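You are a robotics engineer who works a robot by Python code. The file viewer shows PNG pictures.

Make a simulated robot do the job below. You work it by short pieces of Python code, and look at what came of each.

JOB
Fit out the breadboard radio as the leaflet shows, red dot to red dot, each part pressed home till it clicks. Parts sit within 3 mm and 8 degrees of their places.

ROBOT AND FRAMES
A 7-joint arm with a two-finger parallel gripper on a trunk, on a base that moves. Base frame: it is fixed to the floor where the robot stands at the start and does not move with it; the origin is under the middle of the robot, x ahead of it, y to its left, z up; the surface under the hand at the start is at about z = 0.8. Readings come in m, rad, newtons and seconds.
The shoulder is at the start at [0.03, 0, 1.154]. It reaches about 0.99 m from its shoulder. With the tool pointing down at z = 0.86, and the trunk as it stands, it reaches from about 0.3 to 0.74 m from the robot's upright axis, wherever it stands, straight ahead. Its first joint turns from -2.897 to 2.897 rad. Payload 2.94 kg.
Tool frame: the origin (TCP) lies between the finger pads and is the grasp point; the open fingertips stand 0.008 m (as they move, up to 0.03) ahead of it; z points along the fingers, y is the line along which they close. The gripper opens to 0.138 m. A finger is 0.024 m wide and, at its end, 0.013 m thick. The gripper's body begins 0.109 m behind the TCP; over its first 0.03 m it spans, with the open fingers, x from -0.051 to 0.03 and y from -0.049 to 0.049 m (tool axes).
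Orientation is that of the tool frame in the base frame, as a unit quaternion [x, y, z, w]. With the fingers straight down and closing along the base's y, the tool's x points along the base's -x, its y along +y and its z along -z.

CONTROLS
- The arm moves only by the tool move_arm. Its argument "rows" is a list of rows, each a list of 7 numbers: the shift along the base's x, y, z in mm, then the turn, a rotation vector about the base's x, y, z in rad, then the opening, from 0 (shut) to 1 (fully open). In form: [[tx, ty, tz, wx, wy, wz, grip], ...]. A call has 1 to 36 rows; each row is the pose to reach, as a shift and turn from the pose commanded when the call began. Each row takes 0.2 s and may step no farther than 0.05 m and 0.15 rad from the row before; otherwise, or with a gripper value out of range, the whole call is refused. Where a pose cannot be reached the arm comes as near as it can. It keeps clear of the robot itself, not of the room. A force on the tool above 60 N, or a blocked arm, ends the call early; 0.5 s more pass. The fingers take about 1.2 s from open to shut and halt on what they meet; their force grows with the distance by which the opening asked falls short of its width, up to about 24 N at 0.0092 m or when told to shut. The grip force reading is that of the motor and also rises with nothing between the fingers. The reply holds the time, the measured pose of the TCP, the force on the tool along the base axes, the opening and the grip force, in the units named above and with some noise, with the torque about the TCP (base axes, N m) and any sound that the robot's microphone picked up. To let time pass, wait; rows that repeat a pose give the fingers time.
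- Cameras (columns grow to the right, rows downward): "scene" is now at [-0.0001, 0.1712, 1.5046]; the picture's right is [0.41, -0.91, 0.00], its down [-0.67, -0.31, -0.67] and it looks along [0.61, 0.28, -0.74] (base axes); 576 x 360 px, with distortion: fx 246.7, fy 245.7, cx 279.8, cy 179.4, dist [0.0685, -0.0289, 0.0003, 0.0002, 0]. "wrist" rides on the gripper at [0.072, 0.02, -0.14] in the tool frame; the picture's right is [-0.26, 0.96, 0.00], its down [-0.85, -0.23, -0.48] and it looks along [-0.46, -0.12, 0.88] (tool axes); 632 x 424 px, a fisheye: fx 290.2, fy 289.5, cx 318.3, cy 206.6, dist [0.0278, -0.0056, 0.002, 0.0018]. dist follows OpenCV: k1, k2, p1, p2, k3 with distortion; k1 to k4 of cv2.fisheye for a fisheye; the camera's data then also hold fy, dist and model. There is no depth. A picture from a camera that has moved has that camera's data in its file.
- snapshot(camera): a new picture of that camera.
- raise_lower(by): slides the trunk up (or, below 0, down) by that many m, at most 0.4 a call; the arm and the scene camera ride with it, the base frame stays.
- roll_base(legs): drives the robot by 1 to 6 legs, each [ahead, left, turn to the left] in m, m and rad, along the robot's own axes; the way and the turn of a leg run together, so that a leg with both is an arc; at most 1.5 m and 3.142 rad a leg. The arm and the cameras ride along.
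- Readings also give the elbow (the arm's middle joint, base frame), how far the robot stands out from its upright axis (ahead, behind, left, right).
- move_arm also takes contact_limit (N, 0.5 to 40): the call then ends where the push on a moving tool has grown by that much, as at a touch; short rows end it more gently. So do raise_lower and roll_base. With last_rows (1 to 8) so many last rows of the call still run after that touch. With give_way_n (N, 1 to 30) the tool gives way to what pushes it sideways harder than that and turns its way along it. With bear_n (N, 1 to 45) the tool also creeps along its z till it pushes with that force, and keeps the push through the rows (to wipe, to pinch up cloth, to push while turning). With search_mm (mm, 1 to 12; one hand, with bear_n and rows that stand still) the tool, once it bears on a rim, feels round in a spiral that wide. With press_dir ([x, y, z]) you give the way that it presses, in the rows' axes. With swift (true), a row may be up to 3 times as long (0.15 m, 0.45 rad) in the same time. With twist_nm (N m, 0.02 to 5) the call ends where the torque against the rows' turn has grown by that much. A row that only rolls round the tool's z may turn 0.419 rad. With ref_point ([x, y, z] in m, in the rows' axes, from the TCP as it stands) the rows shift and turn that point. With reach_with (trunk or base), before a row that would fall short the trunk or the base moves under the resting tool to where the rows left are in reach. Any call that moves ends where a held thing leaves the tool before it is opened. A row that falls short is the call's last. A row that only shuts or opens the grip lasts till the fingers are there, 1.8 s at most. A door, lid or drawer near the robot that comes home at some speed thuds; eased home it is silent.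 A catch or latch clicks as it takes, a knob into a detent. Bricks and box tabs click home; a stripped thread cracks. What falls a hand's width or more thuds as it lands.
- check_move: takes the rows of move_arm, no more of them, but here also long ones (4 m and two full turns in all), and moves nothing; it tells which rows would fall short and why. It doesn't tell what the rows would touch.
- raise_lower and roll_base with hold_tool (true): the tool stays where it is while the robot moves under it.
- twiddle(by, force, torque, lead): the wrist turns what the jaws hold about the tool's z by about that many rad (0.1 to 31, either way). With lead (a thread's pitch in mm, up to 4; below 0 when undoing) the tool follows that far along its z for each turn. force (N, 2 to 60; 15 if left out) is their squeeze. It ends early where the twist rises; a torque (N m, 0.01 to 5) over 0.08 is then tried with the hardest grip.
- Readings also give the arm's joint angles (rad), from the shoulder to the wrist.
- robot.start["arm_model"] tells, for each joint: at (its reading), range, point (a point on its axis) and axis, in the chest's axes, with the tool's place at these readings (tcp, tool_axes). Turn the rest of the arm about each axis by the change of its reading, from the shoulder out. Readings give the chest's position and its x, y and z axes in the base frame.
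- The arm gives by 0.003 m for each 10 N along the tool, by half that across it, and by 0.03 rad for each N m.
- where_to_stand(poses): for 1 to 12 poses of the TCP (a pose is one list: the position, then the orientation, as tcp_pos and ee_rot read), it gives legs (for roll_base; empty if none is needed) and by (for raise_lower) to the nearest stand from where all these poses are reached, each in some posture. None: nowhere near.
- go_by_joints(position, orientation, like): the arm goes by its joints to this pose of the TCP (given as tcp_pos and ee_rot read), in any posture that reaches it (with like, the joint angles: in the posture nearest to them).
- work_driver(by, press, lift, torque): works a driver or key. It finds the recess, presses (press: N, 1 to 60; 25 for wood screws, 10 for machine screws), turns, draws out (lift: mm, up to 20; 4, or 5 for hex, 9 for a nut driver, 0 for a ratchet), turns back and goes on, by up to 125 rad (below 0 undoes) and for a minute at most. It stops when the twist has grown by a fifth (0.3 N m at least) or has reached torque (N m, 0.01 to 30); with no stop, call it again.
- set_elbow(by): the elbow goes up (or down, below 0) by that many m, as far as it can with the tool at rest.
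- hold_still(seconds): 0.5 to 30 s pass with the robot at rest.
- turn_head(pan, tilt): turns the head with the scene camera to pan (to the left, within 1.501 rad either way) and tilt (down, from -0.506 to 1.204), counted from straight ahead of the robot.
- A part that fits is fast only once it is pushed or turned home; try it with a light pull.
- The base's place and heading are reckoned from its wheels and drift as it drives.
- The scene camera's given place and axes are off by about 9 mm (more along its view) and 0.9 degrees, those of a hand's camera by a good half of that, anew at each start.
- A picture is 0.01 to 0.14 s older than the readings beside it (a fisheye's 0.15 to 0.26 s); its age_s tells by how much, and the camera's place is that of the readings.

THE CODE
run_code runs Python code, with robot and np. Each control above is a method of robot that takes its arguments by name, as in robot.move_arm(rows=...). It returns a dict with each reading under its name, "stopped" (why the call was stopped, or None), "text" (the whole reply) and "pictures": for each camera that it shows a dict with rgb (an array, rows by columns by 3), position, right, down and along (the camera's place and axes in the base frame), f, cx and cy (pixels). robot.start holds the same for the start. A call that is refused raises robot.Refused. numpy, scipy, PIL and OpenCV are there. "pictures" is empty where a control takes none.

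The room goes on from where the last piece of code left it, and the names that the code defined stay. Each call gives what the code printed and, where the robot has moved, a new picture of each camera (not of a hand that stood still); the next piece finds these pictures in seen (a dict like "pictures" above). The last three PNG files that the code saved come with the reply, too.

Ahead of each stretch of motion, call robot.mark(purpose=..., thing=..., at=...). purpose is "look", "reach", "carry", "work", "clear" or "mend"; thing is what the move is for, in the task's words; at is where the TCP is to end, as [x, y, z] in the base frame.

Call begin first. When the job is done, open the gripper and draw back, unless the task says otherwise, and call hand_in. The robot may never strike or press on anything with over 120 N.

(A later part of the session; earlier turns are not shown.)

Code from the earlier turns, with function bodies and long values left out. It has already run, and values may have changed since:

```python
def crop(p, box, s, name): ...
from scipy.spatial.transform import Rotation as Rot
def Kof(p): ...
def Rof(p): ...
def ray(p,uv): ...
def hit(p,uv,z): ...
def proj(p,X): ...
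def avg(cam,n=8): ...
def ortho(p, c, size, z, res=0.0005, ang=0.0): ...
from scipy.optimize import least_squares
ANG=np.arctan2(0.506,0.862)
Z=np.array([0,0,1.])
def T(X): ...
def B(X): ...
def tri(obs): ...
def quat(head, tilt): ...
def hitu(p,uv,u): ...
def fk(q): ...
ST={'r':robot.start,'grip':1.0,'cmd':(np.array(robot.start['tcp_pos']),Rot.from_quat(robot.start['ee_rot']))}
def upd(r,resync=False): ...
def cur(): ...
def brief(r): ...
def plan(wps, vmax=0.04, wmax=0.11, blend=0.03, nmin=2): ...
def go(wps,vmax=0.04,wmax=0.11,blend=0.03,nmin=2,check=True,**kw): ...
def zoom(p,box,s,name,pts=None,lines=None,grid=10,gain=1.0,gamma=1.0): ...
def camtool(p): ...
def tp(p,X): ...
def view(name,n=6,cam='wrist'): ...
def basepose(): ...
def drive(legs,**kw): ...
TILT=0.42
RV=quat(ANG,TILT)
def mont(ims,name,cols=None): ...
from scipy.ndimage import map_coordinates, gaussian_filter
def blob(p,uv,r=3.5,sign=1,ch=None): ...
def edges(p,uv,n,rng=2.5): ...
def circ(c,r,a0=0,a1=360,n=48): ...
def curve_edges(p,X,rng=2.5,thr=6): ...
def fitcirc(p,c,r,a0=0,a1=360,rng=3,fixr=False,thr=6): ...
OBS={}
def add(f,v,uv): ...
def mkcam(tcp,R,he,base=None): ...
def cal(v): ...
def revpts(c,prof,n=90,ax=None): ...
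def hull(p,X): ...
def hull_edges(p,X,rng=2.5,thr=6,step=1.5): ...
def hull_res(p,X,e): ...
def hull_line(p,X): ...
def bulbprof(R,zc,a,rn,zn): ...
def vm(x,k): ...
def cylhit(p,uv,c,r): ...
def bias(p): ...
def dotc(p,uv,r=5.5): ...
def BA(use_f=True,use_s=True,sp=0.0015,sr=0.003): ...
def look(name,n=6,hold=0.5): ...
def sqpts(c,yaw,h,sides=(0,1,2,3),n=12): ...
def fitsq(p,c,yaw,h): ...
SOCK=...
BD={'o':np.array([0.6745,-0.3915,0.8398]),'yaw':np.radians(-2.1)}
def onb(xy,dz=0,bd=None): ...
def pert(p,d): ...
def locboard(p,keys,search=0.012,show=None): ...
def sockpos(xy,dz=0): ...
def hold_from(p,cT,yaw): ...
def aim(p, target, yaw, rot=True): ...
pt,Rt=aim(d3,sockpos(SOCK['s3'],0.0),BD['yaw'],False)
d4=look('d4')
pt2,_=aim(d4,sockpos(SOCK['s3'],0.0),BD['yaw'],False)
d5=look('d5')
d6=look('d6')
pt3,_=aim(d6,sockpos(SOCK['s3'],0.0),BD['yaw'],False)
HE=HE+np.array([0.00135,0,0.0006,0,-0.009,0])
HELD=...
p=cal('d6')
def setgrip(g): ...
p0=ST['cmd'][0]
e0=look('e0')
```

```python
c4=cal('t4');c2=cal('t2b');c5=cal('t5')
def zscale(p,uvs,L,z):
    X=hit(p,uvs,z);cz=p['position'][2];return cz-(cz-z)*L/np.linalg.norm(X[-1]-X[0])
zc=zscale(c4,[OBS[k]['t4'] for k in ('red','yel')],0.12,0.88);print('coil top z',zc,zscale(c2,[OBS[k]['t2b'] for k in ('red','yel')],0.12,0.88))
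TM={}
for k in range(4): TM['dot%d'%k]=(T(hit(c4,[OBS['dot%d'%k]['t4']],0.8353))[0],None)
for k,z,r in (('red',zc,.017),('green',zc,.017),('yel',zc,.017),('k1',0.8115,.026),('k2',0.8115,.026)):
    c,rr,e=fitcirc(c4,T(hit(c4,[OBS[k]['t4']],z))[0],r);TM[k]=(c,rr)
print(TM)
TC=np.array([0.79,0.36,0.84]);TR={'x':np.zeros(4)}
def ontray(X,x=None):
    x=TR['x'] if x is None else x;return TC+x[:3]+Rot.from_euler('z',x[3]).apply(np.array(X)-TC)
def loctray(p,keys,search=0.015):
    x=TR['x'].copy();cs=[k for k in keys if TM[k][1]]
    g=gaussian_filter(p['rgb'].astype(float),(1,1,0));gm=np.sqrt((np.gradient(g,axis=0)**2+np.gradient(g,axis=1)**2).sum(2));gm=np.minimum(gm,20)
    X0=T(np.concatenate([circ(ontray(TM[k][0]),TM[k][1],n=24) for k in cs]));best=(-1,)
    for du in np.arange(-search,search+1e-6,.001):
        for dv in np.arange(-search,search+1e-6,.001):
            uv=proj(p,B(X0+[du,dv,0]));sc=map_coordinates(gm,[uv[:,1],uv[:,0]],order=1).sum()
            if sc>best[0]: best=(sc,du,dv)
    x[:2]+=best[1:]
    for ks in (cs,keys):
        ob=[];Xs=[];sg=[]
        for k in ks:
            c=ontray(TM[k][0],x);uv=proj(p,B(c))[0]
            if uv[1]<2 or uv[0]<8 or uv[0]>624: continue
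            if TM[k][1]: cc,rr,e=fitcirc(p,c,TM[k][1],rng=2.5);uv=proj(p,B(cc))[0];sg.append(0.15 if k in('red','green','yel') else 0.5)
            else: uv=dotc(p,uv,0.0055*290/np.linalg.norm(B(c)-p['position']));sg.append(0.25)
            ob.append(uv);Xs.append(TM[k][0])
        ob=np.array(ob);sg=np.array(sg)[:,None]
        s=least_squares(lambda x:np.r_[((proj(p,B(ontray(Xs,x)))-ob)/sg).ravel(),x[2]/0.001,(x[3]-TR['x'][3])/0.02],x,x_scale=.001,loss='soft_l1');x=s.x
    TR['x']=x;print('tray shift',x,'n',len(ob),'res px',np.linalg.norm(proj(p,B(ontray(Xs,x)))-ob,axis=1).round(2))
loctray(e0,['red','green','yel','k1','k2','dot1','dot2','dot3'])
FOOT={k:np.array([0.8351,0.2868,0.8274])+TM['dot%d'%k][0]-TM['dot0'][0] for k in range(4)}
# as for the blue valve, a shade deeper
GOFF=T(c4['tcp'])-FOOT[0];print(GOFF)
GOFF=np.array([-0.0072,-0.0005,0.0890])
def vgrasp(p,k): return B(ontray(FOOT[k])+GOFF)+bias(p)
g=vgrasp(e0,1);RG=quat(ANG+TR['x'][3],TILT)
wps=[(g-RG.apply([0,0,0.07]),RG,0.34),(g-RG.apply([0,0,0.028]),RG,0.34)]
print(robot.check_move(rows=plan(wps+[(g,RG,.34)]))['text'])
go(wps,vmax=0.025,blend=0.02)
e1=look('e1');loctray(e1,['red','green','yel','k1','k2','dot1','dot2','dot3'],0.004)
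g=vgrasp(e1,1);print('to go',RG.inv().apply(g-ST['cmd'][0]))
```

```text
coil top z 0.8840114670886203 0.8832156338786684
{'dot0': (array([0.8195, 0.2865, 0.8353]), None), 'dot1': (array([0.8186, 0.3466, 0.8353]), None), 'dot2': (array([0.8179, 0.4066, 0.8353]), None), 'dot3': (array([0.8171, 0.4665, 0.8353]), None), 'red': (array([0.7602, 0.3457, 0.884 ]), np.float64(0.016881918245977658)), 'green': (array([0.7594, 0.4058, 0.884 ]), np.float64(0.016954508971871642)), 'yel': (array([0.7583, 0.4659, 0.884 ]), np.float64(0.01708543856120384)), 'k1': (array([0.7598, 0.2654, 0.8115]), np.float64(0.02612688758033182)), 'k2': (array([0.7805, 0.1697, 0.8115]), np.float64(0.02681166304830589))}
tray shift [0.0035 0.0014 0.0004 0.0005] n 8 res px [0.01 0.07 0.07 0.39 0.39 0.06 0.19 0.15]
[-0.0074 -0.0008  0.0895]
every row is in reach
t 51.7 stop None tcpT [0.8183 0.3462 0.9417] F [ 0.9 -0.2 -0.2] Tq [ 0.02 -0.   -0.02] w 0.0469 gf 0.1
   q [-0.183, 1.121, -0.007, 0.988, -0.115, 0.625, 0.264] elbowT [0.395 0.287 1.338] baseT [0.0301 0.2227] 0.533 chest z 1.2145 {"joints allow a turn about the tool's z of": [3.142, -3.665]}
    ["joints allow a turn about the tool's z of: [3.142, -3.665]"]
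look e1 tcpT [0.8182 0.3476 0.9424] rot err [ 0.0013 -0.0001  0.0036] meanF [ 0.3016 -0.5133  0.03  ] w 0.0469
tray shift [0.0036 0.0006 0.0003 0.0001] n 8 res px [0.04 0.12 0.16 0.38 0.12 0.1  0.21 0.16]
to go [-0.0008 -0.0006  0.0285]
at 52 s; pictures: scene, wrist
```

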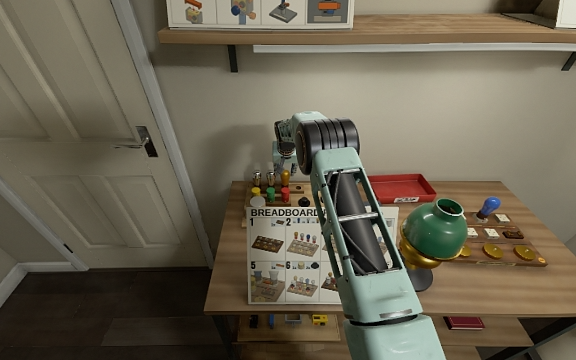

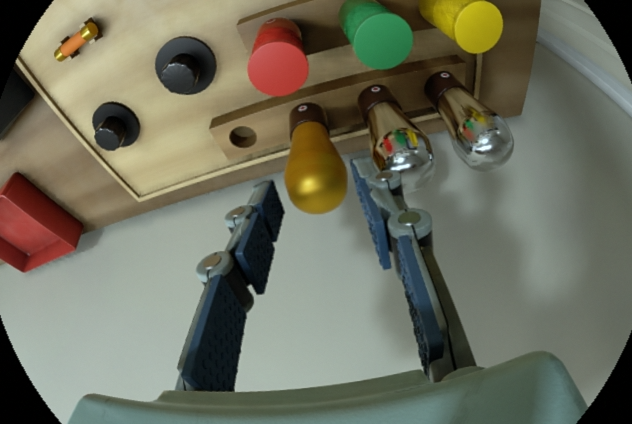

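```python
def vheld(p,k,keys):
    global HELD,DOT
    loctray(p,keys,0.003);f=ontray(FOOT[k])
    cb,rb,e=fitcirc(p,f,0.0154,95,265,rng=2.5,fixr=True)
    DOT=dotc(p,proj(p,B(ontray(TM['dot%d'%k][0])+cb-f))[0],7);a=cylhit(p,DOT,cb,0.0154)
    print('foot',cb,'off rack place',(cb-f)*1000,'dot',a,DOT)
    HELD=hold_from(p,cb+[0.0007,0,-0.0012],np.radians(0.5*(a[0]-0.6)+0.5*(0.7+np.degrees(TR['x'][3]))))
r=go([(g,RG,0.34)],vmax=0.008,contact_limit=4)
assert not r['stopped']
setgrip(0.2)
e2=look('e2');vheld(e2,1,['red','green','yel','k1','k2','dot2','dot3'])
assert 0.039<ST['r']['gripper_width']<0.046
def place_pose(key_xy,dz):
    Rn=Rot.from_euler('z',ANG+BD['yaw'])*HELD['R'].inv();return B(sockpos(key_xy,dz))-Rn.apply(HELD['p'])+B([0,-0.002,0]),Rn
pa,Ra=place_pose(SOCK['s1'],0.035)
robot.mark(purpose="carry",thing="amber valve",at=list(map(float,pa-[0,0,0.035])))
p0=ST['cmd'][0]
wps=[(p0+B([0,0,0.05]),RG,0.2),(p0+B([-0.01,-0.01,0.115]),RG,0.2),(B([0.74,-0.08,1.03]),Ra,0.2),(pa+B([0.01,0.02,0.04]),Ra,0.2),(pa,Ra,0.2)]
print(robot.check_move(rows=plan(wps+[(pa-[0,0,0.045],Ra,0.2)]))['text'])
```

```text
t 54.1 stop None tcpT [0.8298 0.344  0.9173] F [0.  0.2 0. ] Tq [-0.03  0.01 -0.02] w 0.0469 gf 0.1
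   q [-0.176, 1.21, -0.003, 0.88, -0.112, 0.642, 0.255] elbowT [0.407 0.286 1.313] baseT [0.0301 0.2227] 0.533 chest z 1.2145 {"joints allow a turn about the tool's z of": [3.142, -3.665]}
    ["joints allow a turn about the tool's z of: [3.142, -3.665]"]
t 54.6 stop None tcpT [0.8298 0.344  0.9173] F [-0.7  0.6  0.3] Tq [ 0.01  0.02 -0.01] w 0.0428 gf 24.1
   q [-0.176, 1.21, -0.005, 0.88, -0.113, 0.642, 0.255] elbowT [0.407 0.286 1.313] baseT [0.0301 0.2227] 0.533 chest z 1.2145 {'mean force': [0.06, -0.34, -0.07], "joints allow a turn about the tool's z of": [3.142, -3.665]}
    ['mean force: [0.06, -0.34, -0.07]', "joints allow a turn about the tool's z of: [3.142, -3.665]"]
look e2 tcpT [0.8309 0.3462 0.917 ] rot err [ 0.0002 -0.0001  0.0012] meanF [-0.0011  0.1166  0.08  ] w 0.0428
tray shift [ 0.0032  0.0003  0.     -0.0019] n 7 res px [0.09 0.12 0.06 0.47 0.16 0.06 0.15]
foot [0.8376 0.3469 0.8274] off rack place [ 0.2324 -0.1776  0.    ] dot (np.float64(1.0764180947252024), np.float64(0.007439845295539094)) [300.8015 110.8287]
every row is in reach
at 55 s; pictures: scene, wrist
```

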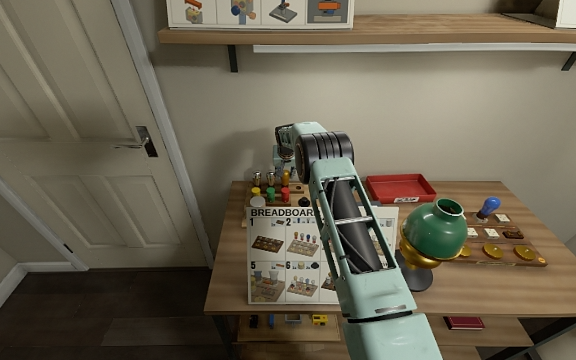

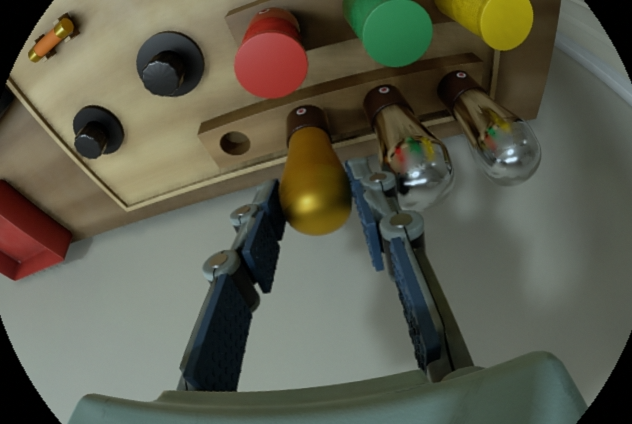

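```python
ct=cal('t0');bc=T(hit(ct,[(188,85)],0.8))[0];tc=hitu(ct,[(171.5,111)],bc[0])[0];print('parcel',bc,tc,T(hit(ct,[(110,148),(171.5,111),(58,86)],tc[2])))
def boxd(P,lo,hi): return np.linalg.norm(np.maximum(np.maximum(np.array(lo)-P,P-np.array(hi)),0),axis=1)
def obst(P):
    P=np.array(P).reshape(-1,3);rr=np.hypot(P[:,0]-0.47,P[:,1]+0.062)
    lamp=np.min([np.hypot(np.maximum(rr-r,0),P[:,2]-z) for z,r in [(0.81,.065),(0.86,.04),(0.9,.05),(0.93,.06),(0.96,.078),(0.99,.075),(1.02,.072),(1.05,.06),(1.08,.04),(1.115,.032)]],0)
    a=np.array([0.359,0.803]);d=np.array([0.1515,0.261]);t=np.clip(((P[:,[0,2]]-a)@d)/(d@d),0,1)
    leaf=np.hypot(np.linalg.norm(P[:,[0,2]]-a-t[:,None]*d,axis=1),np.maximum(np.maximum(0.03-P[:,1],P[:,1]-0.455),0))
    return {'lamp':lamp,'leaflet':leaf,'shelf':boxd(P,[0.68,-1,1.385],[1,0.7,2]),'bracket':boxd(P,[0.72,0.49,1.28],[1,0.54,2]),'wall':0.915-P[:,0],'parcel':boxd(P,[0.54,-0.05,0.8],[0.73,0.105,PZ])}
PZ=tc[2]
def armpts(tcp,R,sw):
    b,h=basepose();S=b+np.array([0.03*np.cos(h),0.03*np.sin(h),ST['r']['chest position'][2]]);W=tcp-R.apply([0,0,0.272])
    D=np.linalg.norm(W-S);n=(W-S)/D;a=(0.3616**2-0.3516**2+D*D)/(2*D);hh=np.sqrt(max(0.3616**2-a*a,0));up=Z-n*n[2];up/=np.linalg.norm(up)
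    E=S+a*n+hh*Rot.from_rotvec(n*sw).apply(up);out=[(E,0.07),(W,0.05)]
    out+=[(S+(E-S)*t,0.06) for t in (0.5,0.75)]+[(E+(W-E)*t,0.05) for t in np.linspace(0.1,0.9,9)]
    out+=[(tcp+R.apply(q),r) for q,r in [([0,0,-0.21],0.045),([0.072,0.02,-0.15],0.028),([0,0.035,0.02],0.015),([0,-0.035,0.02],0.015),([0,0.045,-0.045],0.018),([0,-0.045,-0.045],0.018)]+[([x,y,z],0.003) for x in (-0.051,0.03) for y in (-0.055,0.055) for z in (-0.109,-0.18)]]
    if HELD: out.append((tcp+R.apply(HELD['p']),0.02))
    return T(np.array([o[0] for o in out])),np.array([o[1] for o in out]),D
def clear(wps,**kw):
    rows=plan(wps,**kw);p0,R0=ST['cmd'];m={};Dm=0
    for r in rows:
        for sw in (-0.35,0,0.35):
            P,rad,D=armpts(p0+np.array(r[:3])/1000,Rot.from_rotvec(r[3:6])*R0,sw);Dm=max(D,Dm)
            for k,v in obst(P).items(): m[k]=min(m.get(k,9),round(float((v-rad).min()),3))
    print('clear',m,'stretch',round(Dm,3),'rows',len(rows));return min(m.values())
if clear(wps,vmax=0.035)>0.025:
    go(wps,vmax=0.035)
    f0=look('f0');locboard(f0,['s1','s2','s4','c1','c2','c3'],0.015)
    pt,Rt=aim(f0,sockpos(SOCK['s1']),BD['yaw']);print('dot shift',dotc(f0,DOT,7)-DOT)
```

```text
parcel [0.707  0.0986 0.8   ] [0.707  0.0997 0.874 ] [[ 0.716  -0.0118  0.874 ]
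 [ 0.707   0.0997  0.874 ]
 [ 0.6088 -0.0216  0.874 ]]
clear {'lamp': 0.071, 'leaflet': 0.111, 'shelf': 0.044, 'bracket': 0.107, 'wall': 0.057, 'parcel': 0.05} stretch 0.681 rows 24
t 60.3 stop None tcpT [ 0.6741 -0.2411  0.964 ] F [ 0.1 -0.2 -1. ] Tq [ 0.02 -0.03  0.03] w 0.0428 gf 23.5
   q [0.848, 1.187, 0.262, 0.81, 0.047, 0.836, -0.766] elbowT [ 0.297 -0.029  1.319] baseT [0.0301 0.2227] 0.533 chest z 1.2145 {"joints allow a turn about the tool's z of": [4.014, -2.443]}
    ["joints allow a turn about the tool's z of: [4.014, -2.443]"]
look f0 tcpT [ 0.675  -0.2398  0.963 ] rot err [-0.0042  0.0004 -0.0001] meanF [-0.3528 -0.048   0.02  ] w 0.0428
board [ 0.678  -0.3918  0.8381] yaw -2.18 tilt [-0.0001 -0.0016] n 23 rms px 0.07
  foot now [ 0.6823 -0.2398  0.8723] target [ 0.6837 -0.24    0.8381] turn [ 0.0042 -0.0004 -0.0019]
dot shift [ 0.0185 -0.0348]
at 61 s; pictures: scene, wrist
```

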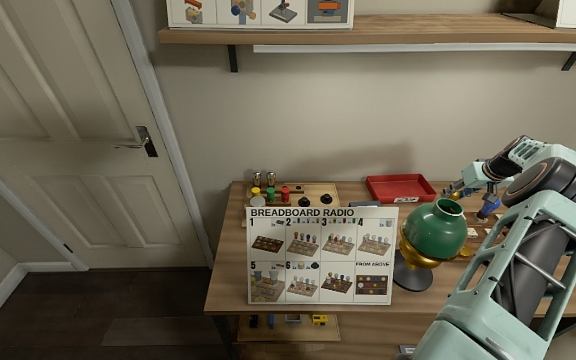

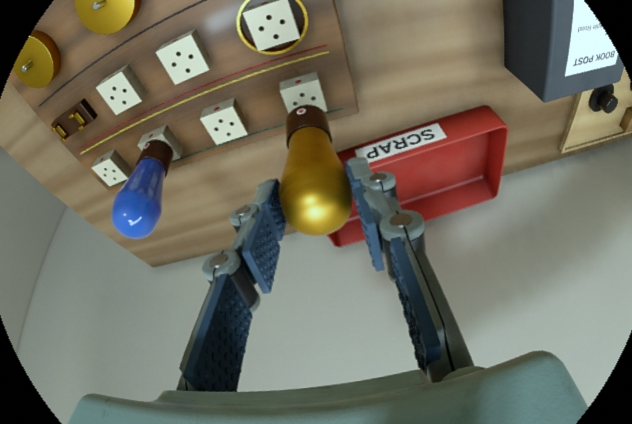

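```python
def feed(name,xy,keys,pt,hover=0.020,entry=0.0165,stop=0.004,lim=5,tol=0.0016):
    g=ST['grip'];Rt=ST['cmd'][1]
    if pt is not None: 
        r=go([(pt[0]+[0,0,hover],pt[1],g)],vmax=0.008);Rt=pt[1]
    p=look(name);locboard(p,keys,0.003);pt,_=aim(p,sockpos(xy),BD['yaw'],False);err=T(pt-ST['cmd'][0]);print('err',err)
    if np.linalg.norm(err[:2])>tol: return None
    r=go([(pt+[0,0,entry],Rt,g),(pt+[0,0,stop],Rt,g)],vmax=0.0025,blend=0.001,contact_limit=lim)
    return None if r['stopped'] else pt
def press(thing,pt,over=0.0085,lim=20):
    robot.mark(purpose="work",thing=thing,at=list(map(float,pt)))
    r=go([(pt+[0,0,-over],ST['cmd'][1],ST['grip'])],vmax=0.002,contact_limit=lim);return r
def pull(pt,up=0.0025):
    z=cur()[0][2]
    rows=plan([(pt+[0,0,up],ST['cmd'][1],ST['grip'])],vmax=0.004);rows+=[rows[-1]]*2
    r=robot.move_arm(rows=rows);ST['cmd']=(pt+[0,0,up],ST['cmd'][1]);upd(r);brief(r);print('rose',round(cur()[0][2]-z,4));return r
pt=feed('f1',SOCK['s1'],['s2','s4','c1','c2','c3'],aim(f0,sockpos(SOCK['s1']),BD['yaw'],False))
if pt is not None:
    r=press('amber valve',pt)
    if r.get('heard'): pull(pt)
```

```text
foot now [ 0.6823 -0.2398  0.8723] target [ 0.6837 -0.24    0.8381] turn [ 0.0042 -0.0004 -0.0019]
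t 61.9 stop None tcpT [ 0.6755 -0.2391  0.95  ] F [ 0.8  0.4 -0.1] Tq [ 0.01  0.   -0.01] w 0.0428 gf 24.0
   q [0.843, 1.21, 0.26, 0.806, 0.045, 0.819, -0.768] elbowT [ 0.303 -0.03   1.309] baseT [0.0301 0.2227] 0.533 chest z 1.2145 {"joints allow a turn about the tool's z of": [4.014, -2.443]}
    ["joints allow a turn about the tool's z of: [4.014, -2.443]"]
look f1 tcpT [ 0.6753 -0.2379  0.9484] rot err [-0.0047  0.0009  0.0015] meanF [-0.3737 -0.5576 -0.69  ] w 0.0428
board [ 0.6773 -0.3908  0.8378] yaw -2.07 tilt [-0.0002 -0.0016] n 20 rms px 0.07
  foot now [ 0.6826 -0.2379  0.8576] target [ 0.6828 -0.2389  0.8378] turn [ 0.0047 -0.0009 -0.0015]
err [ 0.0002 -0.001  -0.0198]
t 64.5 stop None tcpT [ 0.6741 -0.2415  0.9341] F [-0.3  0.7 -1. ] Tq [ 0.07 -0.   -0.01] w 0.0428 gf 24.1
   q [0.846, 1.239, 0.262, 0.792, 0.047, 0.805, -0.778] elbowT [ 0.301 -0.032  1.298] baseT [0.0301 0.2227] 0.533 chest z 1.2145 {"joints allow a turn about the tool's z of": [4.014, -2.443]}
    ["joints allow a turn about the tool's z of: [4.014, -2.443]"]
t 66.5 stop None tcpT [ 0.6755 -0.2408  0.9301] F [-2.2  3.4 11.8] Tq [ 0.14 -0.01  0.02] w 0.0428 gf 23.9
   q [0.845, 1.251, 0.264, 0.785, 0.049, 0.798, -0.782] elbowT [ 0.302 -0.032  1.296] baseT [0.03   0.2228] 0.533 chest z 1.2138 {"joints allow a turn about the tool's z of": [4.014, -2.443], 'heard': 'snap'}
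    ["joints allow a turn about the tool's z of: [4.014, -2.443]", 'heard: snap']
t 68.0 stop None tcpT [ 0.6756 -0.2407  0.9301] F [ 0.2  2.5 -3.3] Tq [-0.03 -0.01  0.  ] w 0.0428 gf 24.6
   q [0.843, 1.246, 0.26, 0.789, 0.045, 0.801, -0.777] elbowT [ 0.302 -0.03   1.296] baseT [0.0301 0.2227] 0.533 chest z 1.2136 {'mean force': [-1.14, 1.93, -3.57], "joints allow a turn about the tool's z of": [4.014, -2.443]}
    ['mean force: [-1.14, 1.93, -3.57]', "joints allow a turn about the tool's z of: [4.014, -2.443]"]
rose 0.0
at 68 s; pictures: scene, wrist
```

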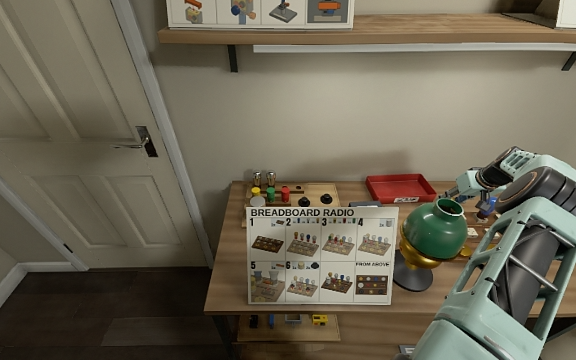

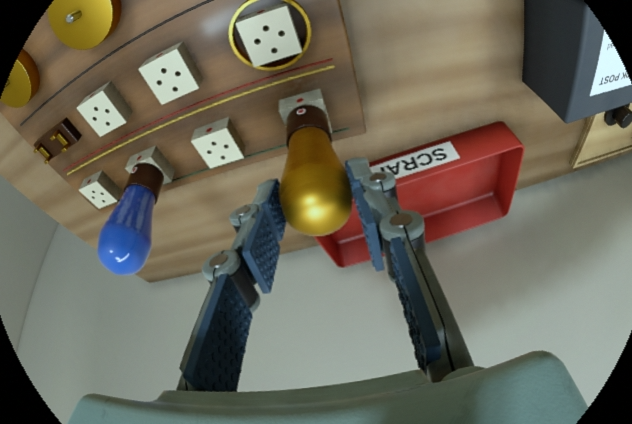

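```python
f2=look('f2',hold=0);locboard(f2,['s2','s4','c1','c2','c3'],0.003);aim(f2,sockpos(SOCK['s1']),BD['yaw'],False);print('dot shift',dotc(f2,DOT,7)-DOT)
def brief(r):
    b=r['robot x, y, heading']
    print('t',r['time_s'],'stop',r['stopped'],'tcpT',T(r['tcp_pos']),'F',T(r.get('mean force',r['contact_force'])).round(1),'w',r['gripper_width'],'gf',r['gripper_force'],'elbowT',T(r['elbow']).round(2),'base',T([b[0],b[1],0])[:2].round(3))
    std={'time_s','tcp_pos','ee_rot','contact_force','torque','gripper_width','gripper_force','joint angles','elbow','trunk travel left (down, up)','robot x, y, heading','stands out','chest position','chest axes','head pan, tilt','mean force',"joints allow a turn about the tool's z of"}
    ex=[l for l in r['text'].split('\n') if l.split(':')[0] not in std]
    if ex: print('   !!',ex)
robot.mark(purpose="clear",thing="amber valve",at=list(map(float,ST['cmd'][0]+B([-0.02,0,0.06]))))
setgrip(0.37);HELD=None
p0,Rt=ST['cmd']
g=B(ontray(FOOT[2])+GOFF+[0,-0.002,0])
wps=[(p0+B([-0.02,0,0.06]),Rt,0.37),(p0+B([0.0,0.02,0.095]),Rt,0.37),(B([0.74,-0.06,1.025]),RG,0.37),(g-RG.apply([0,0,0.10])+B([0,-0.01,0]),RG,0.34),(g-RG.apply([0,0,0.03]),RG,0.34)]
assert clear(wps,vmax=0.038,blend=0.025)>0.025
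robot.mark(purpose="reach",thing="silver valve",at=list(map(float,g)))
go(wps,vmax=0.038,blend=0.025)
e1=look('g1');loctray(e1,['red','green','yel','k1','k2','dot2','dot3'],0.005)
g=vgrasp(e1,2);print('to go',RG.inv().apply(g-ST['cmd'][0]))
```

```text
look f2 tcpT [ 0.6753 -0.2394  0.9304] rot err [-0.0049  0.0007  0.0016] meanF [-0.3737 -0.5576 -0.69  ] w 0.0428
board [ 0.6771 -0.3915  0.8398] yaw -2.08 tilt [ 0.0009 -0.0004] n 20 rms px 0.07
  foot now [ 0.6826 -0.2395  0.8397] target [ 0.6826 -0.2396  0.8397] turn [ 0.0049 -0.0007 -0.0018]
dot shift [-0.0564  0.0577]
t 69.0 stop None tcpT [ 0.6757 -0.241   0.9303] F [ 0.1  0.4 -0.6] w 0.0508 gf 0.1 elbowT [ 0.31 -0.03  1.3 ] base [0.03  0.223]
clear {'lamp': 0.067, 'leaflet': 0.101, 'shelf': 0.067, 'bracket': 0.06, 'wall': 0.075, 'parcel': 0.116} stretch 0.68 rows 24
t 74.2 stop None tcpT [0.8207 0.4049 0.9442] F [-0.2  0.2  0.7] w 0.0481 gf 0.0 elbowT [0.39 0.32 1.32] base [0.03  0.223]
look g1 tcpT [0.819  0.4077 0.943 ] rot err [-0.0024 -0.0027  0.0043] meanF [-0.3362  0.0002  0.44  ] w 0.0481
tray shift [ 0.0035  0.0016 -0.0012 -0.0016] n 7 res px [0.06 0.06 0.07 0.54 1.46 0.07 0.28]
to go [0.0014 0.0002 0.0298]
at 75 s; pictures: scene, wrist
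```

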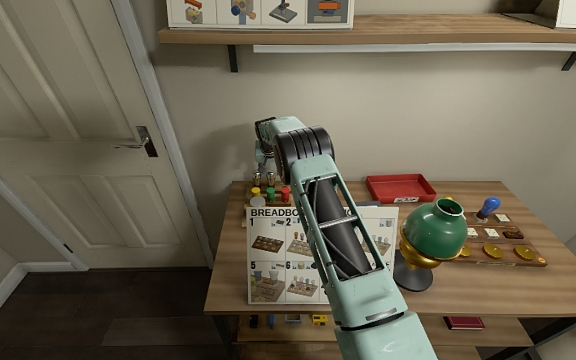

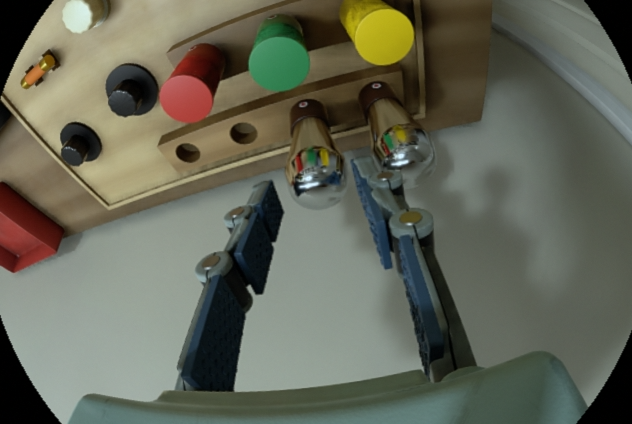

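```python
r=go([(g,RG,0.34)],vmax=0.008,contact_limit=4)
assert not r['stopped']
setgrip(0.2)
e2=look('g2');vheld(e2,2,['red','green','yel','k1','dot3'])
assert 0.039<ST['r']['gripper_width']<0.046
pa,Ra=place_pose(SOCK['s4'],0.035)
robot.mark(purpose="carry",thing="silver valve",at=list(map(float,pa-[0,0,0.035])))
p0=ST['cmd'][0]
wps=[(p0+B([0,0,0.05]),RG,0.2),(p0+B([-0.01,-0.015,0.11]),RG,0.2),(B([0.73,0.10,1.06]),RG,0.2)]
assert clear(wps,vmax=0.035)>0.025
go(wps,vmax=0.035)
drive([[0,-0.27,0]])
wps=[(B([0.71,-0.25,1.075]),Ra,0.2),(pa+B([0.012,0.0,0.112]),Ra,0.2),(pa,Ra,0.2)]
assert clear(wps,vmax=0.035,blend=0.025)>0.025
go(wps,vmax=0.035,blend=0.025)
f0=look('h0');locboard(f0,['s2','s4','c1','c2','c3'],0.015)
pt=aim(f0,sockpos(SOCK['s4']),BD['yaw'],False);print('dot shift',dotc(f0,DOT,7)-DOT)
```

```text
t 76.4 stop None tcpT [0.8299 0.4055 0.9172] F [-0.2 -0.5  0. ] w 0.0481 gf 0.0 elbowT [0.4  0.33 1.29] base [0.03  0.223]
t 77.2 stop None tcpT [0.8281 0.405  0.9174] F [-0.1  0.1  0.1] w 0.0429 gf 23.9 elbowT [0.4  0.33 1.29] base [0.03  0.223]
look g2 tcpT [0.8295 0.4079 0.9162] rot err [-0.0033 -0.0007  0.0054] meanF [-0.2381  0.3253 -0.25  ] w 0.0429
tray shift [ 0.0038  0.0006 -0.0001 -0.0004] n 5 res px [0.07 0.05 0.08 0.72 0.36]
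foot [0.8373 0.4071 0.8273] off rack place [-0.0175 -0.3758  0.    ] dot (np.float64(0.8409042472589219), np.float64(0.007860274000987655)) [299.7772 113.3189]
clear {'lamp': 0.172, 'leaflet': 0.111, 'shelf': 0.042, 'bracket': 0.052, 'wall': 0.058, 'parcel': 0.076} stretch 0.683 rows 14
t 80.9 stop None tcpT [0.7305 0.1011 1.0622] F [ 0.5  0.7 -1.1] w 0.0429 gf 23.3 elbowT [0.31 0.15 1.47] base [0.03  0.223]
t 83.7 stop None tcpT [ 0.7344 -0.1647  1.0615] F [-0.1 -0.3  0.1] w 0.0429 gf 23.8 elbowT [ 0.31 -0.11  1.47] base [ 0.034 -0.041]
clear {'lamp': 0.115, 'leaflet': 0.206, 'shelf': 0.044, 'bracket': 0.58, 'wall': 0.155, 'parcel': 0.14} stretch 0.661 rows 15
t 87.1 stop None tcpT [ 0.6672 -0.4697  0.9643] F [ 0.2  0.1 -0.3] w 0.0429 gf 24.4 elbowT [ 0.3  -0.28  1.36] base [ 0.034 -0.041]
look h0 tcpT [ 0.6657 -0.4674  0.9643] rot err [-0.0015  0.0012 -0.0033] meanF [-0.2775  0.1397 -0.59  ] w 0.0429
board [ 0.6766 -0.3913  0.8393] yaw -2.13 tilt [ 0.0003 -0.0008] n 8 rms px 0.1
  foot now [ 0.6741 -0.4688  0.8742] target [ 0.6738 -0.4673  0.8393] turn [ 0.0015 -0.0012  0.0025]
dot shift [ 0.0799 -0.3412]
at 88 s; pictures: scene, wrist
```

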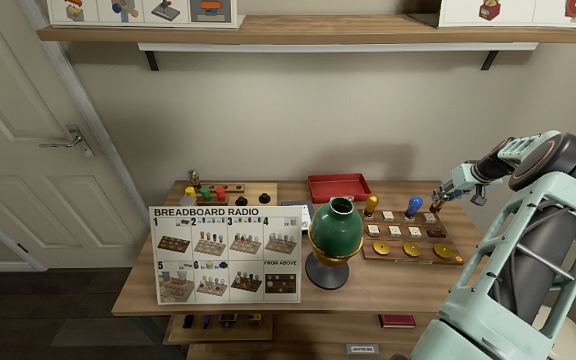

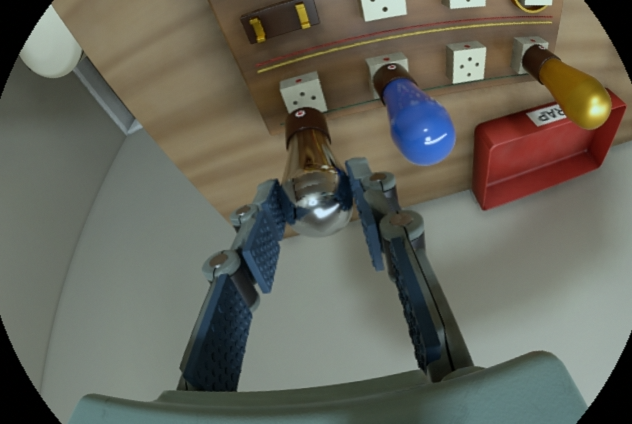

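```python
pt=feed('h1',SOCK['s4'],['s2','s4','c2','c3'],pt,hover=0.021)
if pt is not None:
    r=press('silver valve',pt)
    if r.get('heard'): pull(pt)
```

```text
t 88.9 stop None tcpT [ 0.6659 -0.4656  0.9504] F [-0.3  0.4 -0.2] w 0.0429 gf 24.0 elbowT [ 0.3  -0.27  1.35] base [ 0.034 -0.041]
look h1 tcpT [ 0.6658 -0.4645  0.9488] rot err [-0.0023 -0.0001 -0.0037] meanF [-0.2092 -0.1787 -0.83  ] w 0.0429
board [ 0.6785 -0.3914  0.8376] yaw -2.12 tilt [-0.0002 -0.0005] n 7 rms px 0.06
  foot now [ 0.6742 -0.4659  0.8587] target [ 0.6757 -0.4673  0.8376] turn [0.0023 0.0001 0.0029]
err [ 0.0015 -0.0014 -0.0211]
at 89 s; pictures: scene, wrist
```

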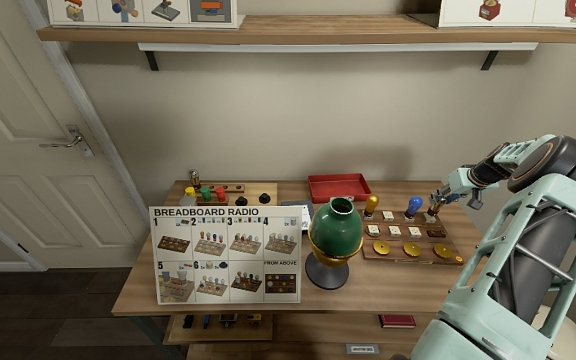

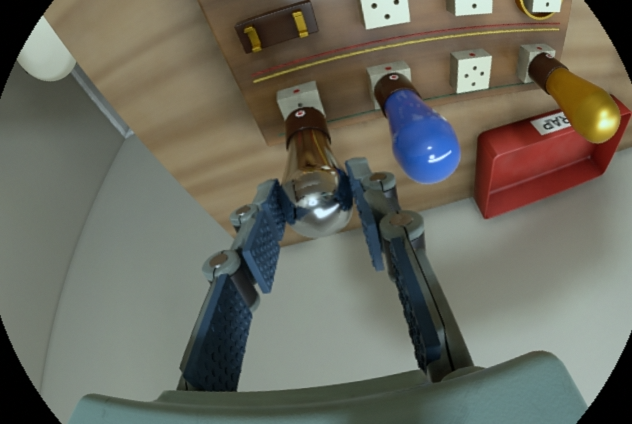

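```python
def feed(name,xy,keys,p,hovers=(0.021,0.0185,0.018),entry=0.0165,stop=0.004,lim=5,tol=0.0013,dz=0,loc=None):
    g=ST['grip'];Rt=ST['cmd'][1];loc=loc or (lambda p:locboard(p,keys,0.003))
    pt,_=aim(p,sockpos(xy,dz),BD['yaw'],False)
    for i,h in enumerate(hovers):
        r=go([(pt+[0,0,h],Rt,g)],vmax=0.008)
        p=look(name+'_%d'%i);loc(p);pt,_=aim(p,sockpos(xy,dz),BD['yaw'],False);err=T(pt-ST['cmd'][0]);print('err',err)
        if np.linalg.norm(err[:2])<tol: break
    else: return None
    ST['pt']=pt
    r=go([(pt+[0,0,entry],Rt,g),(pt+[0,0,stop],Rt,g)],vmax=0.0025,blend=0.001,contact_limit=lim)
    return None if r['stopped'] else pt
pt=feed('h2',SOCK['s4'],['s2','s4','c2','c3'],cal('h1'),hovers=(0.0185,0.018))
if pt is not None:
    r=press('silver valve',pt)
    if r.get('heard'): pull(pt)
```

```text
foot now [ 0.6742 -0.4659  0.8587] target [ 0.6757 -0.4673  0.8376] turn [0.0023 0.0001 0.0029]
t 90.0 stop None tcpT [ 0.6677 -0.4677  0.9486] F [-1.   0.6 -1.1] w 0.0429 gf 24.3 elbowT [ 0.3  -0.28  1.35] base [ 0.034 -0.041]
look h2_0 tcpT [ 0.667  -0.4672  0.9485] rot err [-0.003  -0.0005 -0.0019] meanF [ 0.1918 -0.1474  0.01  ] w 0.0429
board [ 0.6779 -0.3924  0.839 ] yaw -1.97 tilt [-0. -0.] n 5 rms px 0.04
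  foot now [ 0.6755 -0.4687  0.8584] target [ 0.6753 -0.4683  0.839 ] turn [0.003  0.0005 0.0039]
err [-0.0002  0.0004 -0.0194]
t 92.6 stop None tcpT [ 0.6661 -0.4673  0.9325] F [ 0.4  0.2 -0.2] w 0.0429 gf 23.7 elbowT [ 0.3  -0.28  1.34] base [ 0.034 -0.041]
t 94.6 stop None tcpT [ 0.6657 -0.4672  0.9279] F [-2.4  1.2 13.2] w 0.0429 gf 24.0 elbowT [ 0.3  -0.28  1.34] base [ 0.034 -0.041]
   !! ['heard: snap']
t 96.1 stop None tcpT [ 0.6658 -0.4671  0.928 ] F [ 1.2 -2.8 -2.1] w 0.0429 gf 23.6 elbowT [ 0.3  -0.28  1.34] base [ 0.034 -0.041]
rose 0.0001
at 96 s; pictures: scene, wrist
```

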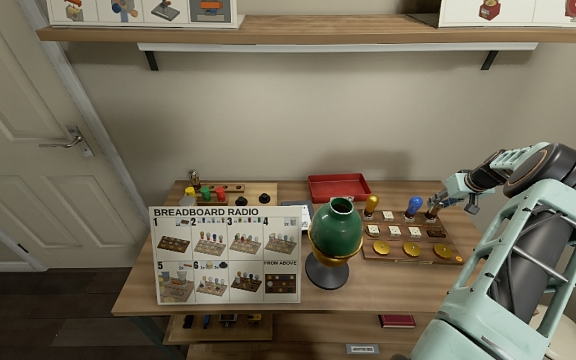

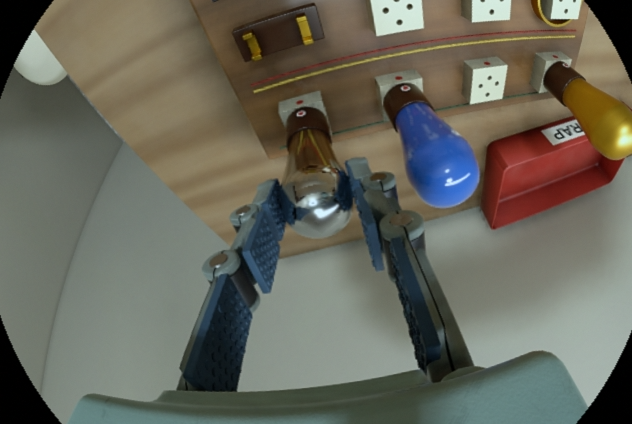

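```python
h3=look('h3',hold=0)
robot.mark(purpose="clear",thing="silver valve",at=list(map(float,ST['cmd'][0]+B([-0.02,0,0.06]))))
setgrip(0.37);HELD=None
p0,Rt=ST['cmd']
wps=[(p0+B([-0.02,0,0.065]),Rt,0.37),(p0+B([-0.005,0.02,0.10]),Rt,0.37),(B([0.74,-0.10,1.03]),RG,0.37)]
assert clear(wps,vmax=0.038,blend=0.025)>0.025
go(wps,vmax=0.038,blend=0.025)
g=B(ontray(FOOT[3])+GOFF+[0,-0.002,0])
robot.mark(purpose="reach",thing="silver valve",at=list(map(float,g)))
drive([[0,0.33,0]])
e0=look('i0');loctray(e0,['red','green','yel','k1','k2','dot3'])
g=B(ontray(FOOT[3])+GOFF+[0,-0.002,0]);RG=quat(ANG+TR['x'][3],TILT)
wps=[(g-RG.apply([0,0,0.08])+B([0,-0.005,0]),RG,0.37),(g-RG.apply([0,0,0.03]),RG,0.37)]
assert clear(wps,vmax=0.035,blend=0.02)>0.025
go(wps,vmax=0.035,blend=0.02)
e1=look('i1');loctray(e1,['red','green','yel','k1','dot3'],0.005)
g=vgrasp(e1,3);print('to go',RG.inv().apply(g-ST['cmd'][0]))
zoom(h3,(220,0,340,75),12,'a.png',gamma=.7)
```

```text
look h3 tcpT [ 0.6674 -0.4663  0.9277] rot err [ 0.0017  0.0008 -0.0045] meanF [ 0.1918 -0.1474  0.01  ] w 0.0429
t 96.8 stop None tcpT [ 0.6673 -0.4667  0.9307] F [ 0.4 -1.1 -1.2] w 0.051 gf 0.1 elbowT [ 0.3  -0.28  1.35] base [ 0.034 -0.04 ]
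clear {'lamp': 0.086, 'leaflet': 0.139, 'shelf': 0.068, 'bracket': 0.536, 'wall': 0.152, 'parcel': 0.125} stretch 0.646 rows 15
t 100.2 stop None tcpT [ 0.7405 -0.1001  1.0293] F [ 0.1 -0.2  0.2] w 0.051 gf 0.0 elbowT [ 0.33 -0.07  1.46] base [ 0.034 -0.041]
t 103.5 stop None tcpT [0.7393 0.2313 1.0294] F [0.  0.  0.2] w 0.051 gf 0.0 elbowT [0.33 0.26 1.46] base [0.031 0.292]
look i0 tcpT [0.7405 0.2325 1.0286] rot err [ 0.0001  0.0007 -0.0014] meanF [-0.0287  0.3067 -0.37  ] w 0.051
tray shift [ 0.0065  0.0009 -0.0008 -0.0032] n 6 res px [0.05 0.09 0.08 0.24 0.44 0.03]
clear {'lamp': 0.262, 'leaflet': 0.098, 'shelf': 0.07, 'bracket': 0.019, 'wall': 0.072, 'parcel': 0.155} stretch 0.671 rows 11
Traceback (most recent call last):
  File "code41", line 15, in <module>
    assert clear(wps,vmax=0.035,blend=0.02)>0.025
           ^^^^^^^^^^^^^^^^^^^^^^^^^^^^^^^^^^^^^^
AssertionError
at 104 s; pictures: scene, wrist
```

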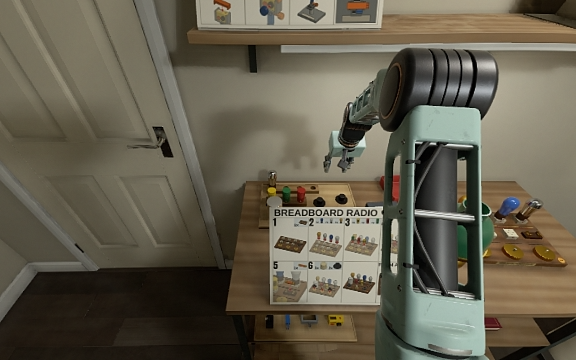

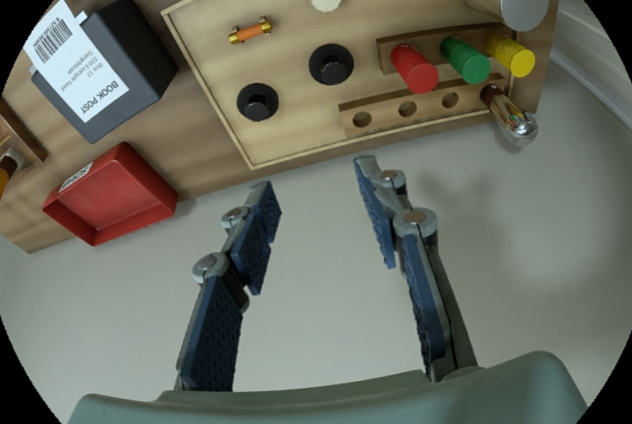

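```python
_obst=obst
def obst(P):
    o=_obst(P);o['bracket']=boxd(np.array(P).reshape(-1,3),[0.85,0.49,1.28],[1,0.54,2]);return o
assert clear(wps,vmax=0.035,blend=0.02)>0.025
go(wps,vmax=0.035,blend=0.02)
e1=look('i1');loctray(e1,['red','green','yel','k1','dot3'],0.005)
g=vgrasp(e1,3);print('to go',RG.inv().apply(g-ST['cmd'][0]))
zoom(h3,(220,0,340,75),12,'a.png',gamma=.7)
if np.abs(RG.inv().apply(g-ST['cmd'][0])[:2]).max()<0.004:
    r=go([(g,RG,0.37)],vmax=0.008,contact_limit=4)
    assert not r['stopped']
    setgrip(0.2)
    e2=look('i2');vheld(e2,3,['red','green','yel','k1'])
```

```text
clear {'lamp': 0.262, 'leaflet': 0.098, 'shelf': 0.07, 'bracket': 0.117, 'wall': 0.072, 'parcel': 0.155} stretch 0.671 rows 11
t 106.6 stop None tcpT [0.8195 0.4628 0.9442] F [-0.9  0.2  0.5] w 0.051 gf 0.1 elbowT [0.39 0.39 1.32] base [0.031 0.291]
look i1 tcpT [0.8194 0.4656 0.9433] rot err [-0.0019  0.0011 -0.0051] meanF [-0.0161 -0.1065  0.13  ] w 0.051
tray shift [ 0.0058  0.0007 -0.0004 -0.0039] n 5 res px [0.1  0.05 0.17 2.03 0.5 ]
to go [-0.0001  0.0013  0.0299]
t 108.9 stop None tcpT [0.8328 0.4674 0.9149] F [-0.7  0.9  0.6] w 0.051 gf 0.0 elbowT [0.41 0.39 1.29] base [0.031 0.291]
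t 109.7 stop None tcpT [0.8326 0.4673 0.915 ] F [-0.1 -0.2 -0. ] w 0.0424 gf 24.0 elbowT [0.41 0.39 1.29] base [0.031 0.291]
look i2 tcpT [0.834  0.4685 0.9162] rot err [-0.0026  0.0016 -0.0044] meanF [-0.0118  0.1577  0.48  ] w 0.0424
tray shift [ 0.0073  0.0012  0.0004 -0.0032] n 4 res px [0.04 0.01 0.01 1.88]
foot [0.8402 0.4683 0.8278] off rack place [-0.0548  0.4126  0.    ] dot (np.float64(1.0742590190617642), np.float64(0.007472477883932072)) [299.6667 111.6327]
at 110 s; pictures: scene, wrist, a.png
```

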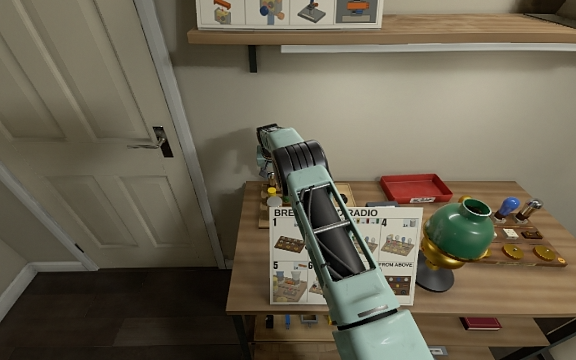

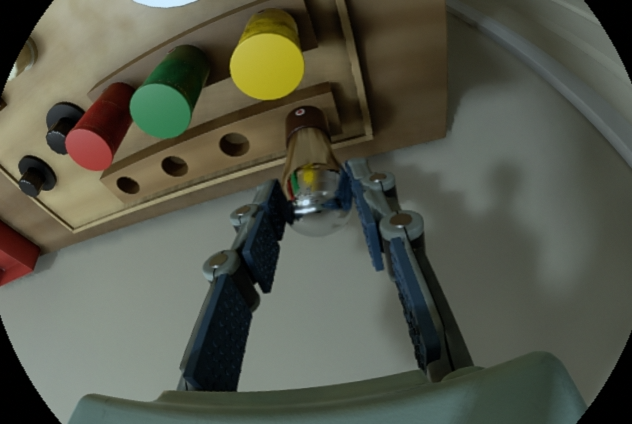

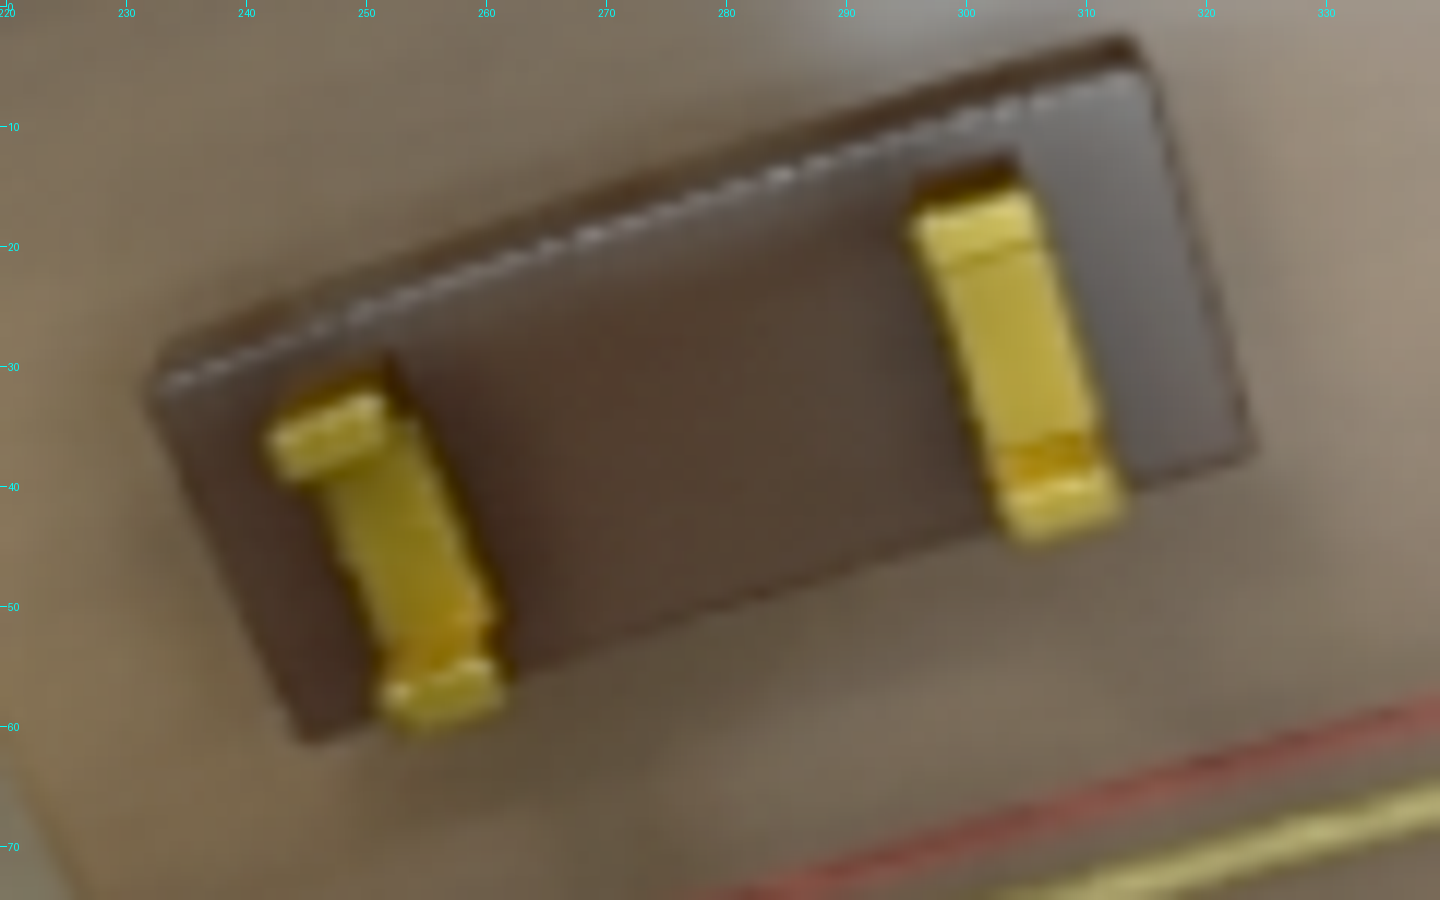

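```python
pa,Ra=place_pose(SOCK['s2'],0.04)
robot.mark(purpose="carry",thing="silver valve",at=list(map(float,pa-[0,0,0.04])))
p0=ST['cmd'][0]
wps=[(p0+B([0,0,0.05]),RG,0.2),(p0+B([-0.01,-0.03,0.10]),RG,0.2),(B([0.74,0.10,1.055]),RG,0.2)]
assert clear(wps,vmax=0.035)>0.025
go(wps,vmax=0.035)
drive([[0,-0.16,0]])
wps=[(B([0.715,-0.16,1.075]),Ra,0.2),(pa+B([0.004,0.0,0.107]),Ra,0.2),(pa+B([0.002,0,0]),Ra,0.2)]
assert clear(wps,vmax=0.03,blend=0.02)>0.025
go(wps,vmax=0.03,blend=0.02)
f0=look('j0');locboard(f0,['s2','c1','c2','c3'],0.015);print('dot shift',dotc(f0,DOT,7)-DOT)
pt=feed('j1',SOCK['s2'],['c1','c2','c3'],f0)
if pt is not None:
    r=press('silver valve',pt)
    if r.get('heard'): pull(pt,0.003)
```

```text
clear {'lamp': 0.177, 'leaflet': 0.114, 'shelf': 0.046, 'bracket': 0.096, 'wall': 0.056, 'parcel': 0.072} stretch 0.684 rows 16
t 113.9 stop None tcpT [0.7414 0.1001 1.0539] F [-1.   0.4  0. ] w 0.0424 gf 23.7 elbowT [0.32 0.19 1.44] base [0.031 0.291]
t 116.0 stop None tcpT [ 0.7411 -0.0624  1.0541] F [ 0.3  0.3 -1.3] w 0.0424 gf 23.6 elbowT [0.32 0.03 1.45] base [0.036 0.13 ]
clear {'lamp': 0.09, 'leaflet': 0.135, 'shelf': 0.045, 'bracket': 0.522, 'wall': 0.149, 'parcel': 0.076} stretch 0.674 rows 15
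t 119.5 stop None tcpT [ 0.6774 -0.3181  0.9667] F [-0.3  0.2  0.1] w 0.0424 gf 24.1 elbowT [ 0.31 -0.11  1.34] base [0.036 0.13 ]
look j0 tcpT [ 0.6788 -0.315   0.9667] rot err [ 0.0026  0.0019 -0.0036] meanF [ 0.3457  0.0754 -0.41  ] w 0.0424
board [ 0.6806 -0.389   0.839 ] yaw -2.12 tilt [-0.0002 -0.    ] n 12 rms px 0.06
dot shift [-0.0006 -0.0225]
  foot now [ 0.6855 -0.3153  0.8771] target [ 0.6834 -0.3131  0.8391] turn [-0.0026 -0.0019  0.0009]
t 121.3 stop None tcpT [ 0.6745 -0.3144  0.9518] F [ 1.   0.1 -1. ] w 0.0424 gf 24.1 elbowT [ 0.31 -0.11  1.33] base [0.036 0.13 ]
look j1_0 tcpT [ 0.6754 -0.3147  0.9509] rot err [ 0.0009  0.0016 -0.006 ] meanF [-0.5452 -0.3757 -0.24  ] w 0.0424
board [ 0.6797 -0.3913  0.8387] yaw -2.19 tilt [-0.0009  0.0002] n 9 rms px 0.05
  foot now [ 0.6821 -0.3152  0.8613] target [ 0.6826 -0.3154  0.8388] turn [-0.0009 -0.0016  0.0022]
err [ 0.0006 -0.0002 -0.0225]
t 124.2 stop None tcpT [ 0.6739 -0.3167  0.9335] F [0.7 0.3 0.5] w 0.0424 gf 24.2 elbowT [ 0.31 -0.11  1.32] base [0.036 0.13 ]
t 126.2 stop None tcpT [ 0.6757 -0.3168  0.9274] F [ 0.6 -0.1 11.7] w 0.0424 gf 24.2 elbowT [ 0.31 -0.11  1.32] base [0.036 0.13 ]
   !! ['heard: snap']
t 127.7 stop None tcpT [ 0.6758 -0.3168  0.9274] F [ 4.1 -3.  -4.5] w 0.0424 gf 24.2 elbowT [ 0.31 -0.11  1.32] base [0.036 0.13 ]
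rose 0.0
at 128 s; pictures: scene, wrist
```

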